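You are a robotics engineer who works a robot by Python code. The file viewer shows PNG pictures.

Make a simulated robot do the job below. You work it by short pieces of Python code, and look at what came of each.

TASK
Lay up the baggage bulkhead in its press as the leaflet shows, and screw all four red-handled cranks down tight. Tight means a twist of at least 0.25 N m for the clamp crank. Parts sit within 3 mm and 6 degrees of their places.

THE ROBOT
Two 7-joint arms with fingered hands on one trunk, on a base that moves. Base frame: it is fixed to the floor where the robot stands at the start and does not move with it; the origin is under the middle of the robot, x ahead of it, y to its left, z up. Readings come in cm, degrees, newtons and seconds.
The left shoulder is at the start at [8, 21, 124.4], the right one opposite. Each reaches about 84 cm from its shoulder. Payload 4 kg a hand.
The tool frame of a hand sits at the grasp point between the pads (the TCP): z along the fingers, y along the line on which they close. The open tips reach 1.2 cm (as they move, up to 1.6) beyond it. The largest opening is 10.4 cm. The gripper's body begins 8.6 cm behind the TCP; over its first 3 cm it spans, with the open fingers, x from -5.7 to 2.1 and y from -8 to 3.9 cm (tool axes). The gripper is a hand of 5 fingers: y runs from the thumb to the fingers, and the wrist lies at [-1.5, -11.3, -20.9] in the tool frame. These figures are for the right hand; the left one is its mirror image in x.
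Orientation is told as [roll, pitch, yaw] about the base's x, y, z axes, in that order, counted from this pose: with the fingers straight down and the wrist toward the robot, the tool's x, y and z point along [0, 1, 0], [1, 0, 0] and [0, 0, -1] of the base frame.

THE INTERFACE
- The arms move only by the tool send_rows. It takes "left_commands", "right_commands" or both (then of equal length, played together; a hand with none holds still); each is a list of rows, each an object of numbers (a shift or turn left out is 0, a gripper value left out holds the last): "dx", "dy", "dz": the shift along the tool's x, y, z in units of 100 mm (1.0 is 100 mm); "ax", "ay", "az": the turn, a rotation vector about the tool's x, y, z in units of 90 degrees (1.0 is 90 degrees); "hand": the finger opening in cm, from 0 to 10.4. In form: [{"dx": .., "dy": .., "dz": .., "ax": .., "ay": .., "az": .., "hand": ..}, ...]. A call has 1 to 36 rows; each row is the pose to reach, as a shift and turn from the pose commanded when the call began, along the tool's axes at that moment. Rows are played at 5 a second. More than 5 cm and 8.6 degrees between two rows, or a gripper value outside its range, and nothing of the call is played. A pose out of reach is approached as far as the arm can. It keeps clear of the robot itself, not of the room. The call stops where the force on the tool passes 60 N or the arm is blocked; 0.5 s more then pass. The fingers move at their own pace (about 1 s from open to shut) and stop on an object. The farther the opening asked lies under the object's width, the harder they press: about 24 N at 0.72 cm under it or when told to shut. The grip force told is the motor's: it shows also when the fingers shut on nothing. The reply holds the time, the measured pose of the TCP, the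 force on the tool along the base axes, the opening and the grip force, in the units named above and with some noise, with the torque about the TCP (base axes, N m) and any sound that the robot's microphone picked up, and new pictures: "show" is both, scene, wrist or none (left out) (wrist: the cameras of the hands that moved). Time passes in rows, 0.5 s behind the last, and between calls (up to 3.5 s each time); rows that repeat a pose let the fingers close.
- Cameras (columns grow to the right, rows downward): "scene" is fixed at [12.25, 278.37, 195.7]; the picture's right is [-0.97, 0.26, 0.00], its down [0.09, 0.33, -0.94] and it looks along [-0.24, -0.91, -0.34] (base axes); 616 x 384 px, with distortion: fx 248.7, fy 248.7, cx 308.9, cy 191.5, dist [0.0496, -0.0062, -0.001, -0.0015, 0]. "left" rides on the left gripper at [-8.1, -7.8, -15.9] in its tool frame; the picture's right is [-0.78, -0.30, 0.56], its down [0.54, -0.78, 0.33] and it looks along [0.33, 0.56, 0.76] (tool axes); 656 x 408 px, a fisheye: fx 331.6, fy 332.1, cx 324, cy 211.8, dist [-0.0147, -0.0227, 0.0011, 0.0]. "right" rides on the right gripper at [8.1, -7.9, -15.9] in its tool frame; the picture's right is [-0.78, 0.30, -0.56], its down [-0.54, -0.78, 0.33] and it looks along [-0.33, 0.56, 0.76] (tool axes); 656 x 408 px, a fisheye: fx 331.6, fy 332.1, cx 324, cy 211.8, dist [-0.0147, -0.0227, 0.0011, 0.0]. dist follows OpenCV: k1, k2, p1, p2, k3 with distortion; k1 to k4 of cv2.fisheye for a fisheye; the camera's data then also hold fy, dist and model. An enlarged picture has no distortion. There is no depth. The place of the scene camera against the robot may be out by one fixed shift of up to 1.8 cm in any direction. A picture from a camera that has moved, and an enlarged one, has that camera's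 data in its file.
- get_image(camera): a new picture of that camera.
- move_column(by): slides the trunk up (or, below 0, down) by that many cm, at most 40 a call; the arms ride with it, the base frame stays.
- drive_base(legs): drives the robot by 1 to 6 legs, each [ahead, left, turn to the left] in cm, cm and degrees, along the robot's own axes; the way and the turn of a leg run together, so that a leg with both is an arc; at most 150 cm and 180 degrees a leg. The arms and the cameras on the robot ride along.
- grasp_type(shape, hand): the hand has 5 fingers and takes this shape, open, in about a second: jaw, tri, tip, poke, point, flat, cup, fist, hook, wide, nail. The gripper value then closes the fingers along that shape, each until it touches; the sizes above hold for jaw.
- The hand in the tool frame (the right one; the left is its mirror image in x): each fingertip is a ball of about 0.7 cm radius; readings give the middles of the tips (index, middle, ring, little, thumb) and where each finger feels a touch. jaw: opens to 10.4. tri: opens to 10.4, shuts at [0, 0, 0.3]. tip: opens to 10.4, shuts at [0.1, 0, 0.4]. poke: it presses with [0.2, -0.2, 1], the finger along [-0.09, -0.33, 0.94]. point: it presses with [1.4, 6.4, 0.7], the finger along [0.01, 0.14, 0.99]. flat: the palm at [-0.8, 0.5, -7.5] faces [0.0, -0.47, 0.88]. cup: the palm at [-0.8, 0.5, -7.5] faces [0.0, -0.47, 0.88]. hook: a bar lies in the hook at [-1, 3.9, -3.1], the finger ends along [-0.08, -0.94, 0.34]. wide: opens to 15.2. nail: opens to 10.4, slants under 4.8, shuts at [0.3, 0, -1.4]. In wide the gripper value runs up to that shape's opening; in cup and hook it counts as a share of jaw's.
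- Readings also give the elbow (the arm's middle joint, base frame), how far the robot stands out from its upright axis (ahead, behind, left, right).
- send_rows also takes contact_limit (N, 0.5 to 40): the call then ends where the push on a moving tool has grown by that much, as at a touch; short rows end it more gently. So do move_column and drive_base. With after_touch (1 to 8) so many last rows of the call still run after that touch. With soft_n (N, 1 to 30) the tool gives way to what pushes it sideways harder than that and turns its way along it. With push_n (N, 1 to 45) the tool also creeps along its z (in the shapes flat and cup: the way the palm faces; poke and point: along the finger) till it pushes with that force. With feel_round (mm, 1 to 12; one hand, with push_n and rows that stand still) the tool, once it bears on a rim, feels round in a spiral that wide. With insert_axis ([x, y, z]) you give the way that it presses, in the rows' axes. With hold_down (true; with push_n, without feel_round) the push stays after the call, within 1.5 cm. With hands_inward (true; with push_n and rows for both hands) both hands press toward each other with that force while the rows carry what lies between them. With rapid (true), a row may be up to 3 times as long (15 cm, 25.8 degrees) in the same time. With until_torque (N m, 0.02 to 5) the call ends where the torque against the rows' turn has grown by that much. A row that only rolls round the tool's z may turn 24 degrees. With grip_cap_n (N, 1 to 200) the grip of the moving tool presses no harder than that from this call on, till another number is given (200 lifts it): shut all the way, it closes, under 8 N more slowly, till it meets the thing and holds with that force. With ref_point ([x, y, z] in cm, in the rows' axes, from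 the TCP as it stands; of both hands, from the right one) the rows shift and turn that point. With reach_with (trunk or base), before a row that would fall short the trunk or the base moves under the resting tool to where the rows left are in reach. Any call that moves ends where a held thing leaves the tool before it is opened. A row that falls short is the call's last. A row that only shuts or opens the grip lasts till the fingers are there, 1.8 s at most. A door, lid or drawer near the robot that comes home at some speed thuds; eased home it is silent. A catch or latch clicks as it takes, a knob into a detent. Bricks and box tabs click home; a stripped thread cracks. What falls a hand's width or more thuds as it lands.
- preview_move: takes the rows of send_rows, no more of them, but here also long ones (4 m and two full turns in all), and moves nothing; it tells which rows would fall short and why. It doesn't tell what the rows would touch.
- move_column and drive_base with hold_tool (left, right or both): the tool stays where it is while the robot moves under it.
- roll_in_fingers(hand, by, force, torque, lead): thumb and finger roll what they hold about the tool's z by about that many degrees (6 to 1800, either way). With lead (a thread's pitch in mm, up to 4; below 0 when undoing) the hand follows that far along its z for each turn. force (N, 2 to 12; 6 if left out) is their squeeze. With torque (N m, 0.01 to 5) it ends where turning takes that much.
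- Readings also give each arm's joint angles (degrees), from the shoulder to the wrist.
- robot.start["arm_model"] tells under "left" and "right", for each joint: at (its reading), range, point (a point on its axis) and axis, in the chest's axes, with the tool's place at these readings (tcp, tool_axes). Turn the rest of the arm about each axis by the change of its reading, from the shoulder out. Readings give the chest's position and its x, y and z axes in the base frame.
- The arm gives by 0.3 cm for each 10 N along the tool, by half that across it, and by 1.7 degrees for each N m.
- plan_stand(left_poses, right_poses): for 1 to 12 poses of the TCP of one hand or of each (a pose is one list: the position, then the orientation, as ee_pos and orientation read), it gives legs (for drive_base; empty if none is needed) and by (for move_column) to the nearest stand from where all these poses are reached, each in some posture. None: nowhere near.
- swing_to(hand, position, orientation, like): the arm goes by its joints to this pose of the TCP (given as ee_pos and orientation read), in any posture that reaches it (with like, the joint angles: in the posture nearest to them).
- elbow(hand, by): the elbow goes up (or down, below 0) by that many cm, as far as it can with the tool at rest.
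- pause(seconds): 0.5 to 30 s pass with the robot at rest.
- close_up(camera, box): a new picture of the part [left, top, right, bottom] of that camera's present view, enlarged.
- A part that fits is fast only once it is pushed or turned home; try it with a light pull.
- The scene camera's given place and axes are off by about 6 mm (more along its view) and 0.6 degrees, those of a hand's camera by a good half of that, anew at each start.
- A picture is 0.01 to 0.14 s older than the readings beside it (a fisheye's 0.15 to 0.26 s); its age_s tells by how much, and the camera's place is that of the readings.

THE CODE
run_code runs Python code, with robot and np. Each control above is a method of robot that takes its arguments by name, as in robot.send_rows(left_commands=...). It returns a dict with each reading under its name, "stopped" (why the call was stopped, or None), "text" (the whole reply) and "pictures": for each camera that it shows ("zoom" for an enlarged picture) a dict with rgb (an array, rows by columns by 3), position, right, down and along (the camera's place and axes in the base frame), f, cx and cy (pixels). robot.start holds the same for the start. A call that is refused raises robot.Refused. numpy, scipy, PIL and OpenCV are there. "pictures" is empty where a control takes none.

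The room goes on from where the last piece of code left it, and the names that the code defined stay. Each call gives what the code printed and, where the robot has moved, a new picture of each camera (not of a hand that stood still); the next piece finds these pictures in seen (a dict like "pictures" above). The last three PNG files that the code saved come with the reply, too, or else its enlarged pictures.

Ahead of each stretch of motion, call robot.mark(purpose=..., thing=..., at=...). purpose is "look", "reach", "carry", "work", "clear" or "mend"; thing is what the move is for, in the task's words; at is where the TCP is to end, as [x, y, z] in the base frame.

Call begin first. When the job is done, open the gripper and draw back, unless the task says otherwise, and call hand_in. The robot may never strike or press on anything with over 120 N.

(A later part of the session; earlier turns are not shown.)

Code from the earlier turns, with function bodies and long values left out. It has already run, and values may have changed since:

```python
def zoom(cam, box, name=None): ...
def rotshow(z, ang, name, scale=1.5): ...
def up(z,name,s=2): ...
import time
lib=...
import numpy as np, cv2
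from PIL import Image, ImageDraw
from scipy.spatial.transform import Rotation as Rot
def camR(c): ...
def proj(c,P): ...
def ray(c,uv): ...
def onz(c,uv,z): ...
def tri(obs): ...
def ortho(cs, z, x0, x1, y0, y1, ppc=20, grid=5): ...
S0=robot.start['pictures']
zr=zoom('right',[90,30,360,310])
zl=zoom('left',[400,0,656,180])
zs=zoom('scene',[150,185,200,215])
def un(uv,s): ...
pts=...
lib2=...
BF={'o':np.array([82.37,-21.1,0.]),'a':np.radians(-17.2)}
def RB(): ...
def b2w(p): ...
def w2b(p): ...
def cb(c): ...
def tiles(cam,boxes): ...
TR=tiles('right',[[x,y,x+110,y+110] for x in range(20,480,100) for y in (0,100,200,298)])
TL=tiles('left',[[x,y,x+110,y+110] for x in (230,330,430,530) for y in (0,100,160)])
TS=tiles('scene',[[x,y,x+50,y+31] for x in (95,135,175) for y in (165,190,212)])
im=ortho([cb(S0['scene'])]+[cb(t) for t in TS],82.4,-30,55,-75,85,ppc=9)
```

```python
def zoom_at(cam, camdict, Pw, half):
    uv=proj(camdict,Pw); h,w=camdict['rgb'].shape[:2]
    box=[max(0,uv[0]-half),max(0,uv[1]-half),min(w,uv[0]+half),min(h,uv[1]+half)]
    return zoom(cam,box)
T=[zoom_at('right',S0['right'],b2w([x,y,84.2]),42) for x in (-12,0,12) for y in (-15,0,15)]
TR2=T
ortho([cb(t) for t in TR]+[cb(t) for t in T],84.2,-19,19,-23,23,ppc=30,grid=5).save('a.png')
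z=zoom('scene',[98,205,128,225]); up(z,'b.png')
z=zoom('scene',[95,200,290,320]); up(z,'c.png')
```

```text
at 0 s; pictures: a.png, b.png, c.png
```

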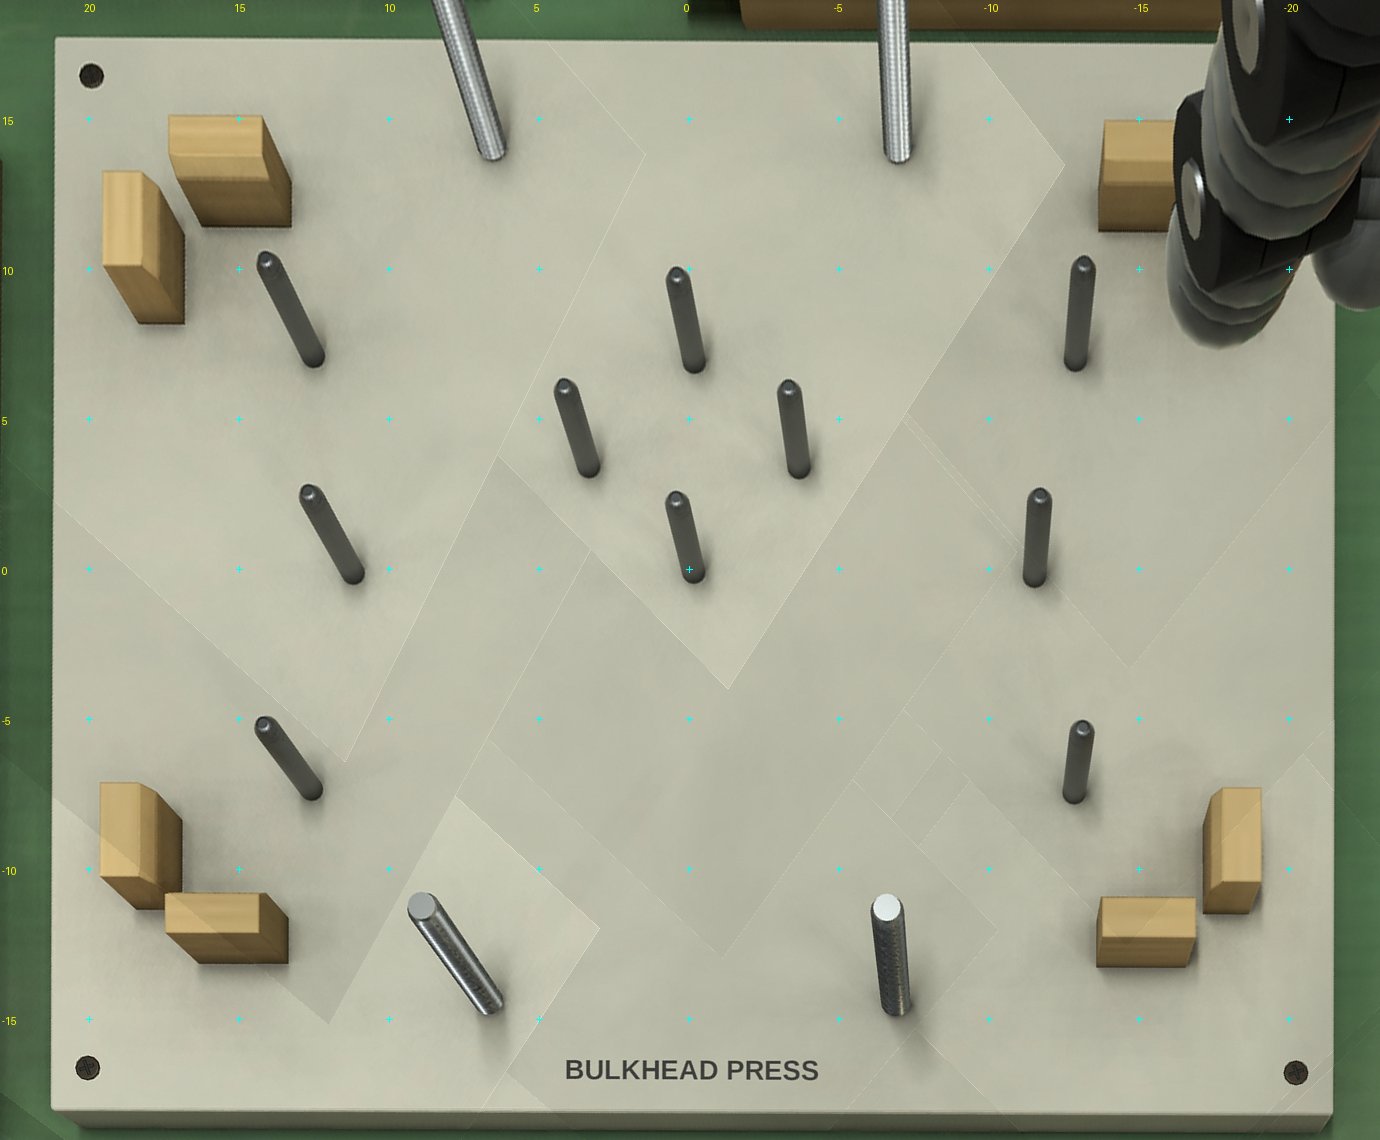

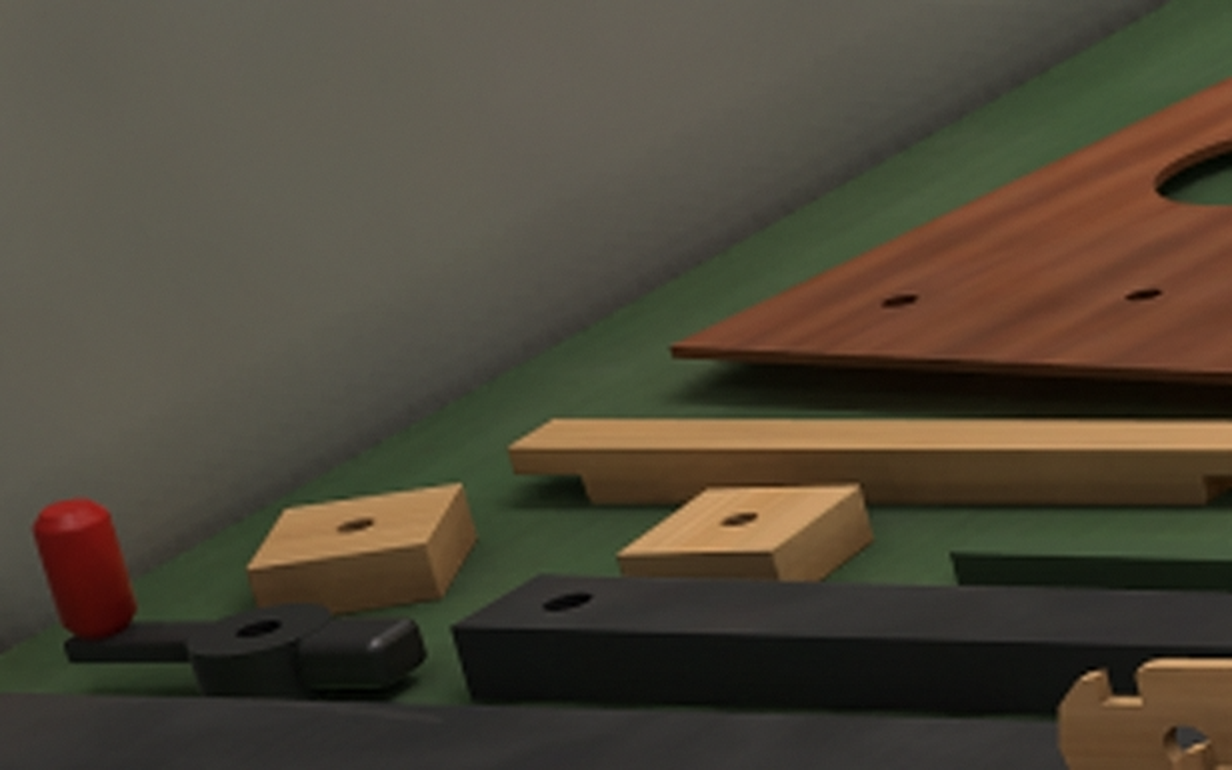

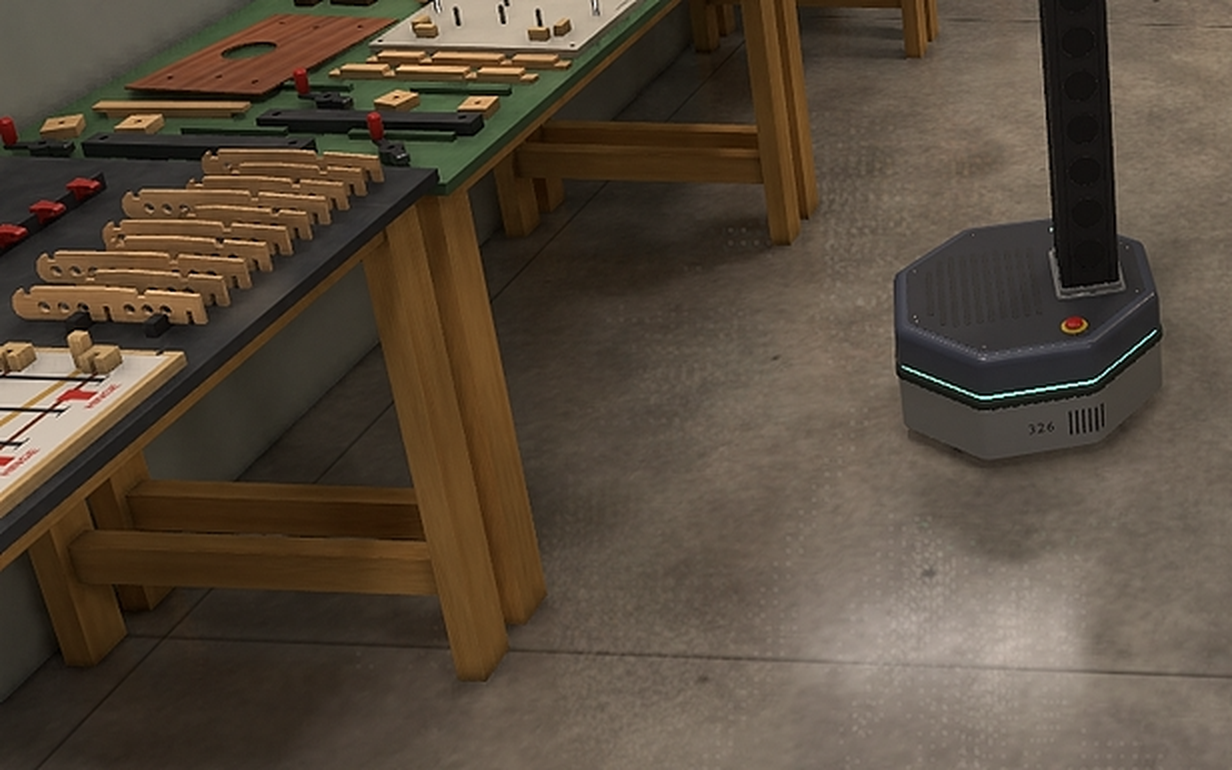

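```python
zA_r=zoom_at('right',S0['right'],b2w([33,24,83]),62); zA_l=zoom_at('left',S0['left'],b2w([33,30,83]),70)
up(zA_r,'a.png',1.6); up(zA_l,'b.png',1.6)
z=zoom('scene',[112,200,162,220]); up(z,'c.png')
```

```text
at 0 s; pictures: a.png, b.png, c.png
```

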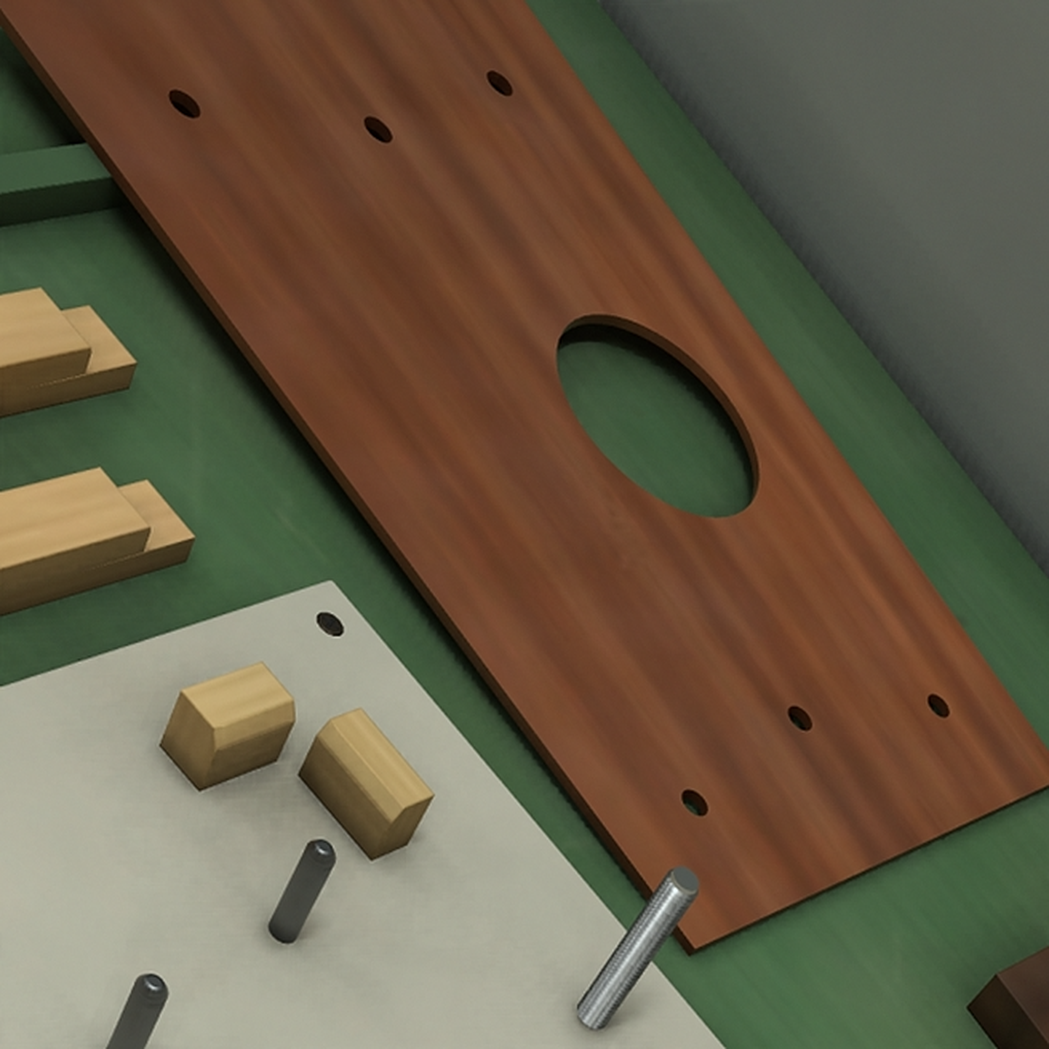

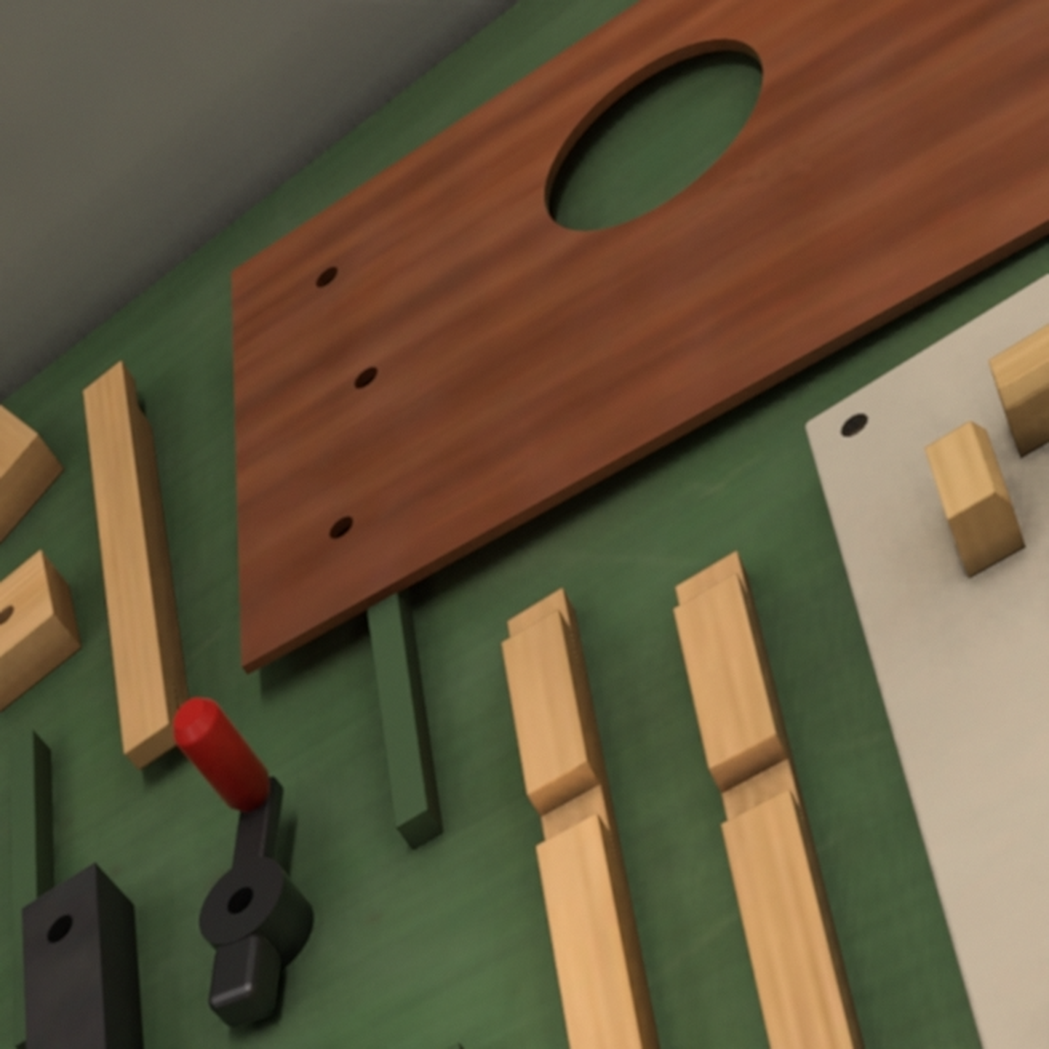

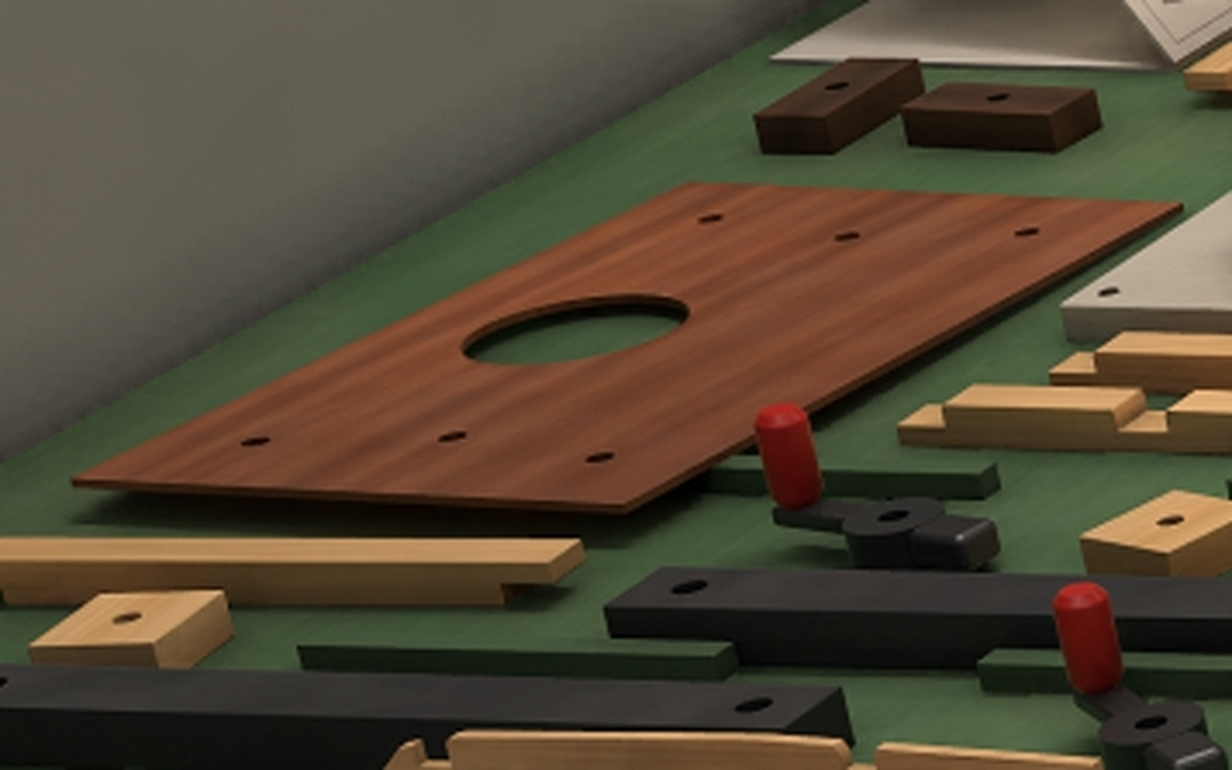

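```python
def blob(c,uv,rad=14,dark=True,thr=0.5):
    g=c['rgb'].astype(float).sum(-1); u,v=uv
    for it in range(3):
        u0,v0=int(round(u)),int(round(v))
        a,b=max(0,u0-rad),max(0,v0-rad)
        p=g[b:v0+rad+1,a:u0+rad+1]
        if not dark: p=-p
        ring=np.concatenate([p[0],p[-1],p[:,0],p[:,-1]]); bg=np.median(ring); lo=np.percentile(p,1.5)
        m=(p<lo+(bg-lo)*thr).astype(np.uint8)
        n,lab,st,cen=cv2.connectedComponentsWithStats(m)
        if n<2: return None
        i=1+np.argmin([np.hypot(cen[j][0]+a-u,cen[j][1]+b-v)-0.3*np.sqrt(st[j][4]) for j in range(1,n)])
        cnt,_=cv2.findContours((lab==i).astype(np.uint8),cv2.RETR_EXTERNAL,cv2.CHAIN_APPROX_NONE)
        mm=np.zeros_like(m); cv2.fillConvexPoly(mm,cv2.convexHull(cnt[0]),1)
        ys,xs=np.nonzero(mm); u,v=xs.mean()+a,ys.mean()+b
    return np.array([u,v])
for k,a,b in [('A_NL',(184,103),(341,527)),('A_ML',(378,129),(366,377)),('A_FL',(499,83),(327,276)),('scr',(330,624),(854,424))]:
    X,e=tri([(zA_r,blob(zA_r,un(a,1.6),18)),(zA_l,blob(zA_l,un(b,1.6),18))]); print(k,w2b(X).round(2),np.round(e,2))
for k,a,b in [('A_NR',(694,802),(160,638)),('A_MR',(800,718),(138,613)),('A_FR',(938,706),(140,578))]:
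    X,e=tri([(zA_r,blob(zA_r,un(a,1.6),18)),(zl,blob(zl,un(b,1.5),6))]); print(k,w2b(X).round(2),np.round(e,2))
# left group
TLg=[zoom_at('left',S0['left'],b2w([x,y,84]),40) for x,y in [(-8,55),(-8,42),(8,55),(8,42),(22,55),(22,42),(38,55),(45,55),(-10,28),(10,28)]]
TRg=[zoom_at('right',S0['right'],b2w([x,y,84]),36) for x,y in [(-8,55),(-8,42),(8,55),(8,42),(22,55),(22,42),(-10,28),(10,28)]]
ortho([cb(t) for t in TL+TLg],84.2,-22,52,20,68,ppc=17).save('a.png')
ortho([cb(t) for t in TR+TRg],84.2,-22,52,20,68,ppc=17).save('b.png')
```

```text
A_NL [26.97 36.74 84.07] [0.07 0.07]
A_ML [34.16 35.06 83.99] [0.09 0.09]
A_FL [41.5  36.07 84.01] [0.1 0.1]
scr [16.63 20.04 84.17] [0.09 0.09]
A_NR [25.85 11.4  82.92] [0.13 0.13]
A_MR [33.17 12.38 82.97] [0.15 0.15]
A_FR [40.4  10.7  82.85] [0.16 0.16]
at 0 s; pictures: a.png, b.png
```

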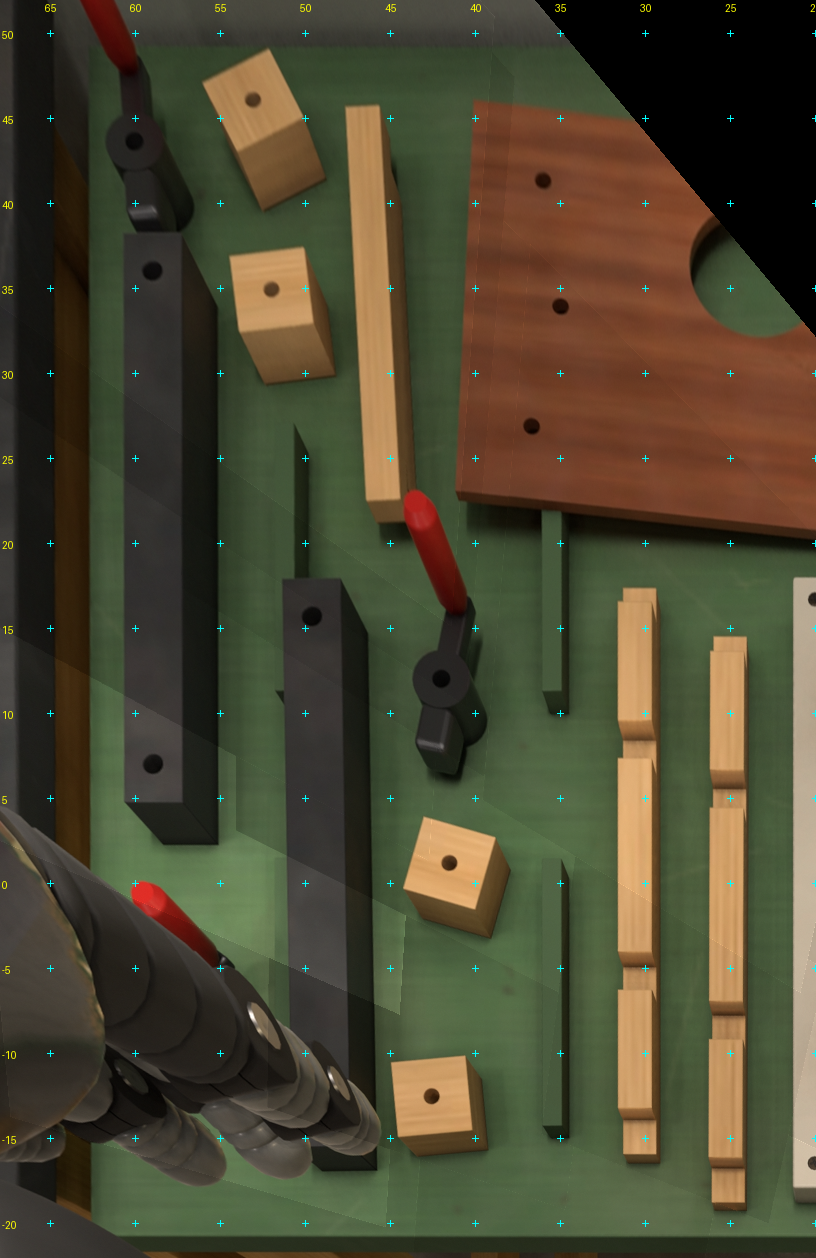

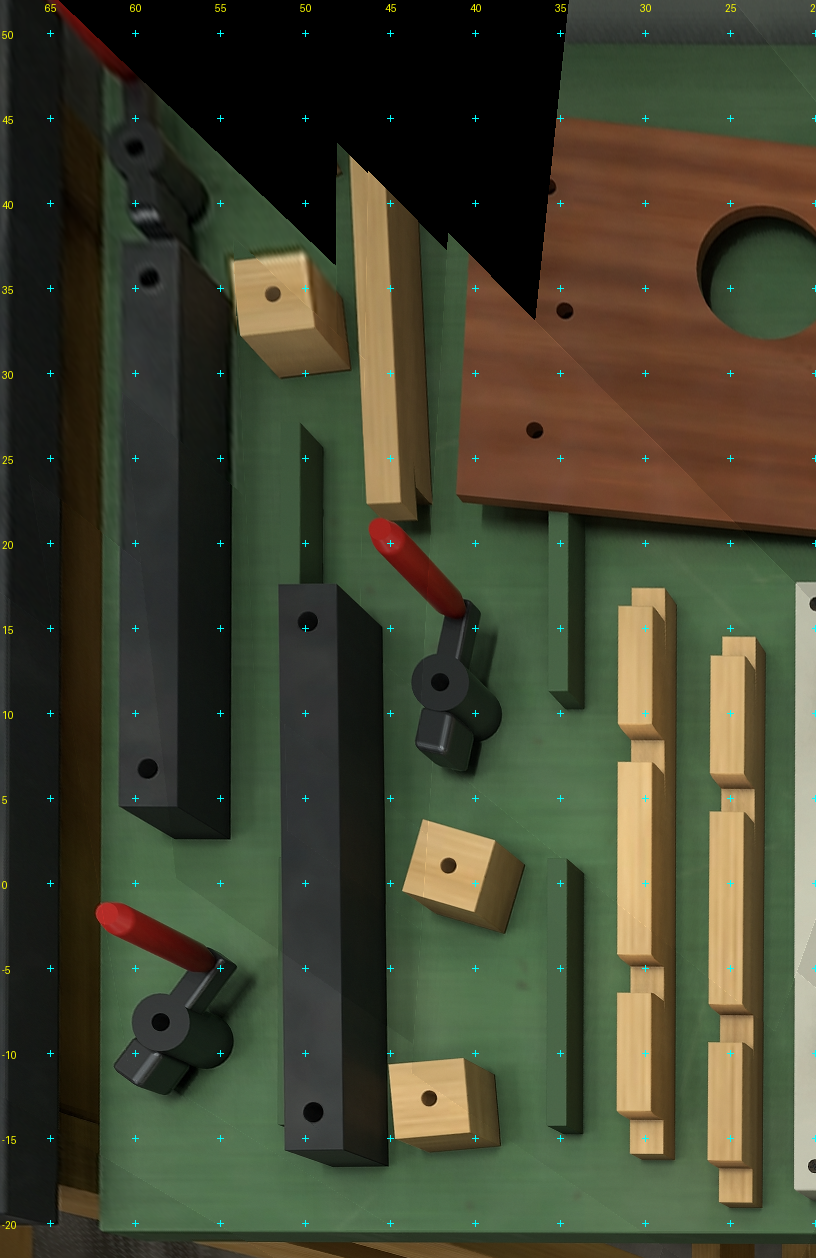

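```python
lib3 = r'''
R0=np.array([[0,1,0],[1,0,0],[0,0,-1.]]).T
def ori2R(o): return Rot.from_euler('xyz',o,degrees=True).as_matrix()@R0
def R2ori(R): return Rot.from_matrix(R@R0.T).as_euler('xyz',degrees=True)
def rodr(a,t):
    K=np.array([[0,-a[2],a[1]],[a[2],0,-a[0]],[-a[1],a[0],0]]); return np.eye(3)+np.sin(t)*K+(1-np.cos(t))*K@K
class Arm:
    def __init__(s,m):
        s.q0=np.radians(m['at']); s.rng=np.radians(m['range']); s.p=np.array(m['point']); s.a=np.array(m['axis']); s.a/=np.linalg.norm(s.a,axis=1)[:,None]
        s.tcp=np.array(m['tcp']); U,_,V=np.linalg.svd(np.array(m['tool_axes']).T); s.R=U@V
    def fk(s,q,full=False):
        R=np.eye(3); t=np.zeros(3); P=[];A=[]
        for i in range(7):
            P.append(R@s.p[i]+t); A.append(R@s.a[i])
            Ri=rodr(s.a[i],q[i]-s.q0[i]); t=t+R@(s.p[i]-Ri@s.p[i]); R=R@Ri
        if full: return R@s.tcp+t,R@s.R,np.array(P),np.array(A)
        return R@s.tcp+t,R@s.R
    def ik(s,p,R,q,it=60,center=0.0):
        q=np.array(q,float); mid=s.rng.mean(1); half=(s.rng[:,1]-s.rng[:,0])/2
        for k in range(it):
            x,Rx,P,A=s.fk(q,True)
            e=np.concatenate([(p-x)/30,Rot.from_matrix(R@Rx.T).as_rotvec()])
            J=np.concatenate([np.cross(A,x-P).T/30,A.T])
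            if np.linalg.norm(e)<1e-4 and (center==0 or k>it//2): break
            w=np.ones(7)
            for rep in range(3):
                Jw=J*w; Ji=Jw.T@np.linalg.inv(Jw@Jw.T+1e-4*np.eye(6)); dq=w*(Ji@e)
                if center and k<it-8:
                    g=-((q-mid)/half)**7*center; dq=dq+w*(g-Ji@(Jw@g))
                bad=((q<=s.rng[:,0]+1e-6)&(dq<0))|((q>=s.rng[:,1]-1e-6)&(dq>0))
                if not (bad&(w>0)).any(): break
                w[bad]=0
            m=np.abs(dq).max(); dq*=min(1,0.3/max(m,1e-9)); q=np.clip(q+dq,s.rng[:,0],s.rng[:,1])
        x,Rx=s.fk(q)
        return q,np.linalg.norm(p-x),np.degrees(np.linalg.norm(Rot.from_matrix(R@Rx.T).as_rotvec()))
    def margin(s,q): return np.degrees(min((q-s.rng[:,0]).min(),(s.rng[:,1]-q).min()))
def to_chest(stand,p,R):
    # stand=(x,y,heading deg,chest z) in bench frame
    Rs=Rot.from_euler('z',stand[2],degrees=True).as_matrix(); return Rs.T@(np.array(p,float)-np.array([stand[0],stand[1],stand[3]]))-np.array([0.3,0,0]),Rs.T@R
def from_chest(stand,p):
    Rs=Rot.from_euler('z',stand[2],degrees=True).as_matrix(); return (np.array(p)+np.array([0.3,0,0]))@Rs.T+np.array([stand[0],stand[1],stand[3]])
def Ryaw(yaw,tilt=0,roll=0):
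    # tilt>0: fingers point forward (toward the finger side), wrist lower
    return Rot.from_euler('z',yaw,degrees=True).as_matrix()@Rot.from_euler('y',-tilt,degrees=True).as_matrix()@Rot.from_euler('x',roll,degrees=True).as_matrix()@R0
'''
open('lib.py','a').write(lib3); exec(lib3)
ARM={h:Arm(robot.start['arm_model'][h]) for h in ('left','right')}
def sweep(h,stand,p,tilt=0):
    A=ARM[h]; out={}
    for sgn in (1,-1):
        q=A.q0.copy()
        for yaw in range(0,sgn*271,sgn*15):
            pc,Rc=to_chest(stand,p,Ryaw(yaw,tilt)); q,ep,er=A.ik(pc,Rc,q,it=60 if yaw==0 else 30,center=0.3)
            if ep>0.1 or er>0.5: 
                if yaw!=0: break
                else: continue
            out[yaw]=round(A.margin(q))
    return dict(sorted(out.items()))
t=time.time()
for st in [(-60,0,0,124),(-50,0,0,124),(-50,0,0,140),(-40,0,0,140),(-45,-25,0,135)]:
    print(st,'place',sweep('right',st,[9,0,87])); print('   pick',sweep('right',st,[-12,-45,84]))
print(time.time()-t)
```

```text
(-60, 0, 0, 124) place {-30: 15, -15: 28, 0: 34, 15: 35, 30: 32, 45: 23, 60: 2}
   pick {-180: 9, -165: 14, -150: 17, -135: 18, -120: 16, -105: 17, -90: 23, -75: 30, -60: 38, -45: 44, -30: 47, -15: 46, 0: 42, 15: 39, 30: 34, 45: 30, 60: 27, 75: 23, 90: 19, 105: 7}
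(-50, 0, 0, 124) place {-75: 17, -60: 18, -45: 21, -30: 27, -15: 35, 0: 42, 15: 49, 30: 54, 45: 57, 60: 55, 75: 47, 90: 34, 105: 16}
   pick {-225: 10, -210: 14, -195: 17, -180: 21, -165: 23, -150: 23, -135: 12, -120: 9, -105: 15, -90: 24, -75: 33, -60: 41, -45: 42, -30: 43, -15: 39, 0: 32, 15: 25, 30: 19, 45: 16, 60: 16, 75: 20, 90: 21, 105: 19, 120: 16, 135: 14, 150: 12, 165: 2}
(-50, 0, 0, 140) place {-45: 3, -30: 24, -15: 34, 0: 40, 15: 41, 30: 40, 45: 34, 60: 24, 75: 2}
   pick {-195: 0, -180: 15, -165: 22, -150: 22, -135: 25, -120: 30, -105: 38, -90: 49, -75: 60, -60: 56, -45: 53, -30: 49, -15: 44, 0: 39, 15: 41, 30: 42, 45: 36, 60: 32, 75: 25, 90: 12}
(-40, 0, 0, 140) place {-75: 21, -60: 28, -45: 33, -30: 40, -15: 49, 0: 58, 15: 67, 30: 66, 45: 63, 60: 58, 75: 51, 90: 42, 105: 30, 120: 13}
   pick {-240: 4, -225: 13, -210: 22, -195: 17, -180: 13, -165: 14, -150: 18, -135: 25, -120: 35, -105: 47, -90: 46, -75: 44, -60: 46, -45: 48, -30: 48, -15: 45, 0: 39, 15: 37, 30: 29, 45: 23, 60: 19, 75: 16, 90: 16, 105: 19, 120: 17, 135: 10, 150: 3}
(-45, -25, 0, 135) place {}
   pick {-120: 9, -105: 21, -90: 33, -75: 33, -60: 28, -45: 23, -30: 22, -15: 27, 0: 32, 15: 39, 30: 44, 45: 43, 60: 33, 75: 23, 90: 16, 105: 9, 120: 5, 135: 5, 150: 20, 165: 25, 180: 25, 195: 22, 210: 15, 225: 9, 240: 3, 255: 0}
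2.4973013401031494
at 0 s; pictures: none, as the robot has not moved
```

```python
TRb=[zoom_at('right',S0['right'],b2w([x,y,84]),30) for x,y in [(38,0),(24,-8),(24,-16),(-3,-35),(-3,-55)]]
TLb=[zoom('left',b) for b in ([430,0,490,60],[470,0,530,60],[510,0,570,60],[550,0,610,60],[560,0,656,96])]
zbig=zoom('left',[480,0,656,150])
ortho([cb(zl),cb(zbig)]+[cb(t) for t in TLb],84.2,-18,52,-68,8,ppc=16).save('a.png')
ortho([cb(t) for t in TR+TRb],84.2,-18,52,-68,8,ppc=16).save('b.png')
z=zoom('scene',[172,180,212,200]); up(z,'c.png')
```

```text
at 0 s; pictures: a.png, b.png, c.png
```

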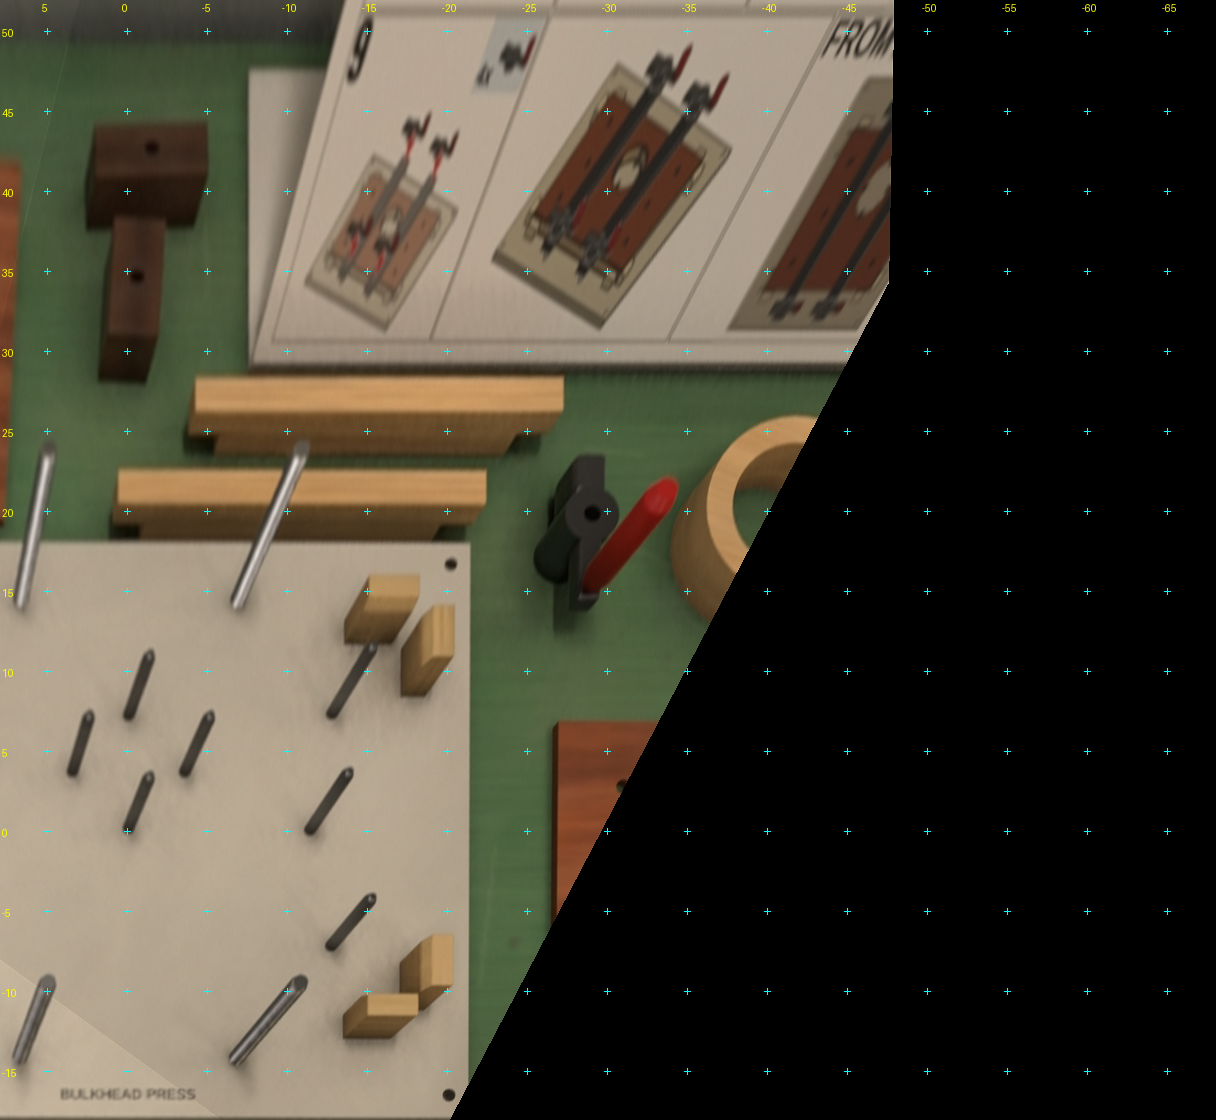

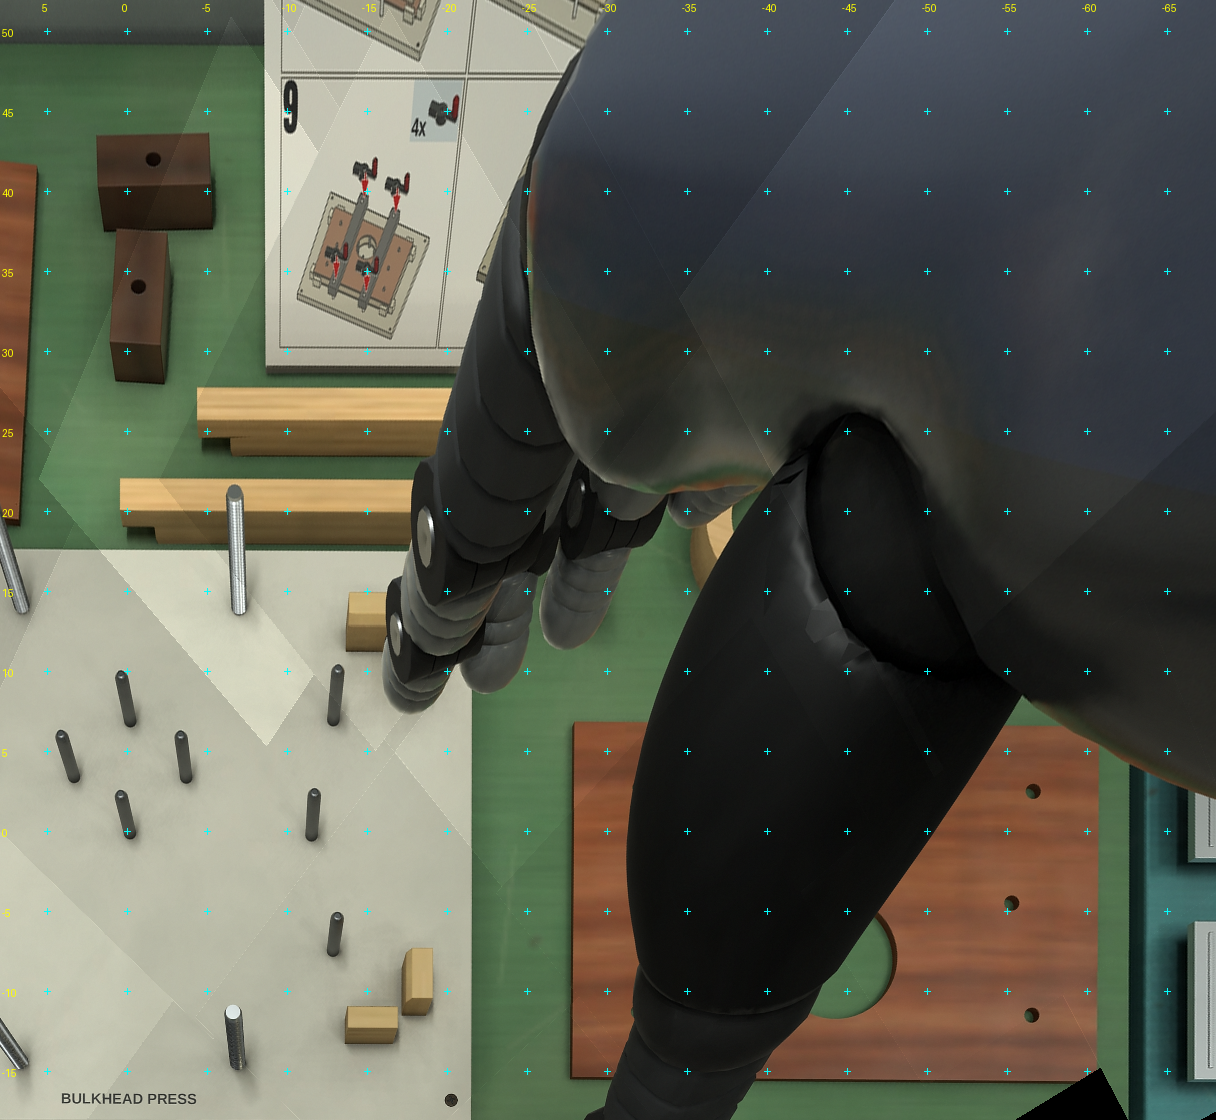

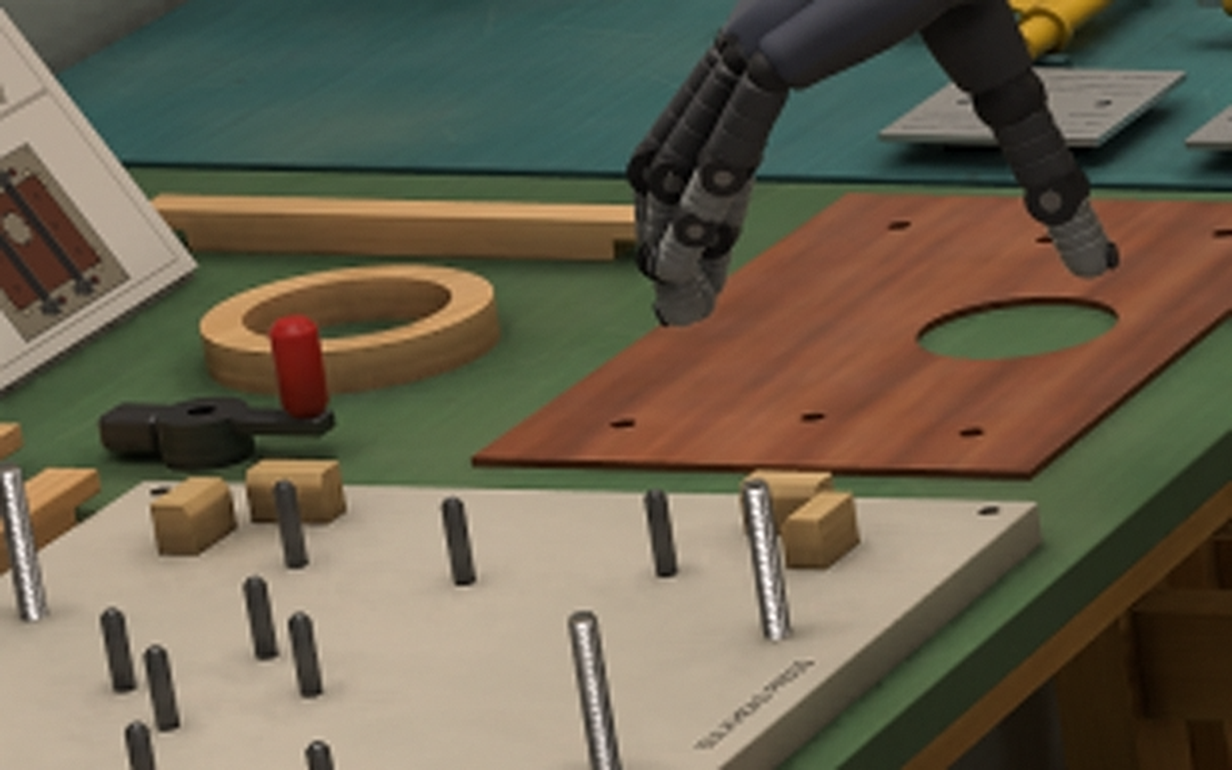

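```python
def reach(h,stand,p,yaw,tilt=0):
    A=ARM[h]; q=A.q0.copy()
    pc0,Rc0=A.fk(q)
    pc,Rc=to_chest(stand,p,Ryaw(0,tilt)); q,ep,er=A.ik(pc,Rc,q,it=24,center=0.3)
    n=int(abs(yaw)//30)+1
    for i in range(1,n+1):
        pc,Rc=to_chest(stand,p,Ryaw(yaw*i/n,tilt)); q,ep,er=A.ik(pc,Rc,q,it=20 if i<n else 36,center=0.3)
    if ep>0.1 or er>0.5: return -round(ep+er)-1,q
    return round(A.margin(q)),q
tasks=[('Bpick','right',[-12.3,-45,84],-170),('Bplace','right',[9.2,2,90],10),('ring','right',[20,-42,84],0),('D2','right',[42,-2,84],0),('D1','right',[34,-1,84],90),('D1L','left',[34,-1,84],-90),('D2L','left',[42,-2,84],0),
('C3','right',[26,-57,84],90),('C3b','right',[26,-57,84],-90),('S1','left',[-12.6,42.6,84],0),('S3','left',[34.8,52,84],0),('S4','left',[46,53,84],25),('K3','left',[43.5,60,84],-90),('K3b','left',[43.5,60,84],90),('C4','left',[34,46,84],-90),('Apick','left',[41,23,84],0),
('Ls_r','left',[-7,-12.7,88],0),('Ls_r2','left',[7,-12.7,88],0),('Lstud','left',[-14,7,92],0),('Rstud','right',[-14,-7,92],0),('rail','left',[-2,25,84],-90),('Lo','left',[0,-16,86],-90),('Ro','right',[0,16,86],90)]
t=time.time()
for st in [(-45,0,0,135),(-38,0,0,135),(-38,0,0,120),(-32,0,0,135),(-32,0,0,115),(-32,15,0,135),(-32,20,0,115),(-28,22,0,115)]:
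    print(st,{n:reach(h,st,p,y)[0] for n,h,p,y in tasks})
print(time.time()-t)
```

```text
(-45, 0, 0, 135) {'Bpick': 7, 'Bplace': 54, 'ring': 10, 'D2': -25, 'D1': -30, 'D1L': -31, 'D2L': -26, 'C3': -40, 'C3b': -21, 'S1': 47, 'S3': -24, 'S4': -34, 'K3': -63, 'K3b': -44, 'C4': -42, 'Apick': -21, 'Ls_r': 38, 'Ls_r2': 47, 'Lstud': 30, 'Rstud': 30, 'rail': 17, 'Lo': 42, 'Ro': 42}
(-38, 0, 0, 135) {'Bpick': 3, 'Bplace': 48, 'ring': 43, 'D2': -16, 'D1': -21, 'D1L': -21, 'D2L': -18, 'C3': -32, 'C3b': -12, 'S1': 44, 'S3': -15, 'S4': -26, 'K3': -55, 'K3b': -35, 'C4': -33, 'Apick': -12, 'Ls_r': 32, 'Ls_r2': 45, 'Lstud': 26, 'Rstud': 2, 'rail': 10, 'Lo': 56, 'Ro': 60}
(-38, 0, 0, 120) {'Bpick': 26, 'Bplace': 24, 'ring': 48, 'D2': -9, 'D1': -13, 'D1L': -14, 'D2L': -11, 'C3': -26, 'C3b': -4, 'S1': 31, 'S3': -8, 'S4': -20, 'K3': -50, 'K3b': -30, 'C4': -26, 'Apick': -4, 'Ls_r': 12, 'Ls_r2': 23, 'Lstud': 3, 'Rstud': 4, 'rail': 24, 'Lo': 31, 'Ro': 56}
(-32, 0, 0, 135) {'Bpick': 6, 'Bplace': 46, 'ring': 49, 'D2': -8, 'D1': -12, 'D1L': -13, 'D2L': -10, 'C3': -26, 'C3b': -5, 'S1': 36, 'S3': -9, 'S4': -19, 'K3': -48, 'K3b': -28, 'C4': -26, 'Apick': -4, 'Ls_r': 25, 'Ls_r2': 39, 'Lstud': 25, 'Rstud': 0, 'rail': 31, 'Lo': 55, 'Ro': 58}
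(-32, 0, 0, 115) {'Bpick': 29, 'Bplace': 24, 'ring': 35, 'D2': 19, 'D1': -3, 'D1L': -3, 'D2L': 4, 'C3': -18, 'C3b': 31, 'S1': 11, 'S3': 18, 'S4': -11, 'K3': -41, 'K3b': -20, 'C4': -17, 'Apick': 39, 'Ls_r': 1, 'Ls_r2': 16, 'Lstud': -15, 'Rstud': -2, 'rail': 16, 'Lo': 18, 'Ro': 47}
(-32, 15, 0, 135) {'Bpick': 25, 'Bplace': 42, 'ring': 19, 'D2': -5, 'D1': -12, 'D1L': -19, 'D2L': -20, 'C3': -42, 'C3b': -16, 'S1': 10, 'S3': 14, 'S4': -13, 'K3': -37, 'K3b': -22, 'C4': -17, 'Apick': -5, 'Ls_r': 31, 'Ls_r2': 24, 'Lstud': 14, 'Rstud': 6, 'rail': 38, 'Lo': 35, 'Ro': 38}
(-32, 20, 0, 115) {'Bpick': 25, 'Bplace': 19, 'ring': 40, 'D2': 35, 'D1': -3, 'D1L': -13, 'D2L': -16, 'C3': -41, 'C3b': -12, 'S1': -7, 'S3': 43, 'S4': -2, 'K3': -26, 'K3b': -12, 'C4': -5, 'Apick': 27, 'Ls_r': 16, 'Ls_r2': 27, 'Lstud': -6, 'Rstud': -16, 'rail': 1, 'Lo': 43, 'Ro': 29}
(-28, 22, 0, 115) {'Bpick': 26, 'Bplace': 11, 'ring': 39, 'D2': 51, 'D1': 21, 'D1L': -9, 'D2L': -13, 'C3': -40, 'C3b': -10, 'S1': -18, 'S3': 37, 'S4': 31, 'K3': -19, 'K3b': -6, 'C4': 18, 'Apick': 42, 'Ls_r': 15, 'Ls_r2': 27, 'Lstud': -10, 'Rstud': -21, 'rail': 6, 'Lo': 44, 'Ro': 3}
11.292861461639404
at 0 s; pictures: none, as the robot has not moved
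```

```python
for i in range(2):
    r=robot.get_image(camera='right'); c=r['pictures']['right']; print(list(r.keys()), r['text']); print(c['position'],c['right'],c['down'],c['along'])
z=zoom('scene',[205,130,295,275]); up(z,'a.png')
r=robot.preview_move(right_commands=[{'dz':1.0},{'dz':2.0}]); print(r['text'], r.keys())
print(robot.plan_stand(right_poses=[list(b2w([-12.3,-45,84]))+[0,0,-170-17.2], list(b2w([9.2,2,88]))+[0,0,10-17.2]]))
```

```text
['stopped', 'text', 'taken', 'pictures'] taken
[ 44.85 -18.97 132.97] [ 0.2957 -0.7778  0.5546] [-0.7778 -0.5331 -0.3329] [ 0.5546 -0.3329 -0.7626]
['stopped', 'text', 'taken', 'pictures'] taken
[ 44.85 -18.97 132.97] [ 0.2957 -0.7778  0.5546] [-0.7778 -0.5331 -0.3329] [ 0.5546 -0.3329 -0.7626]
every row is in reach
right fingertips at the last pose, as now bent (base frame): [[58.4, -26.3, 96.8], [58.5, -28.0, 96.7], [58.5, -29.7, 97.1], [58.3, -31.2, 99.0], [46.7, -26.9, 96.9]] dict_keys(['stopped', 'text', 'every row is in reach', 'right fingertips at the last pose, as now bent (base frame)', 'pictures'])
{'stopped': None, 'text': 'legs: [[30.0, -15.0, 0.0]]\nby: 0.0', 'legs': [[30.0, -15.0, 0.0]], 'by': 0.0, 'pictures': {}}
at 0 s; pictures: scene, a.png
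```

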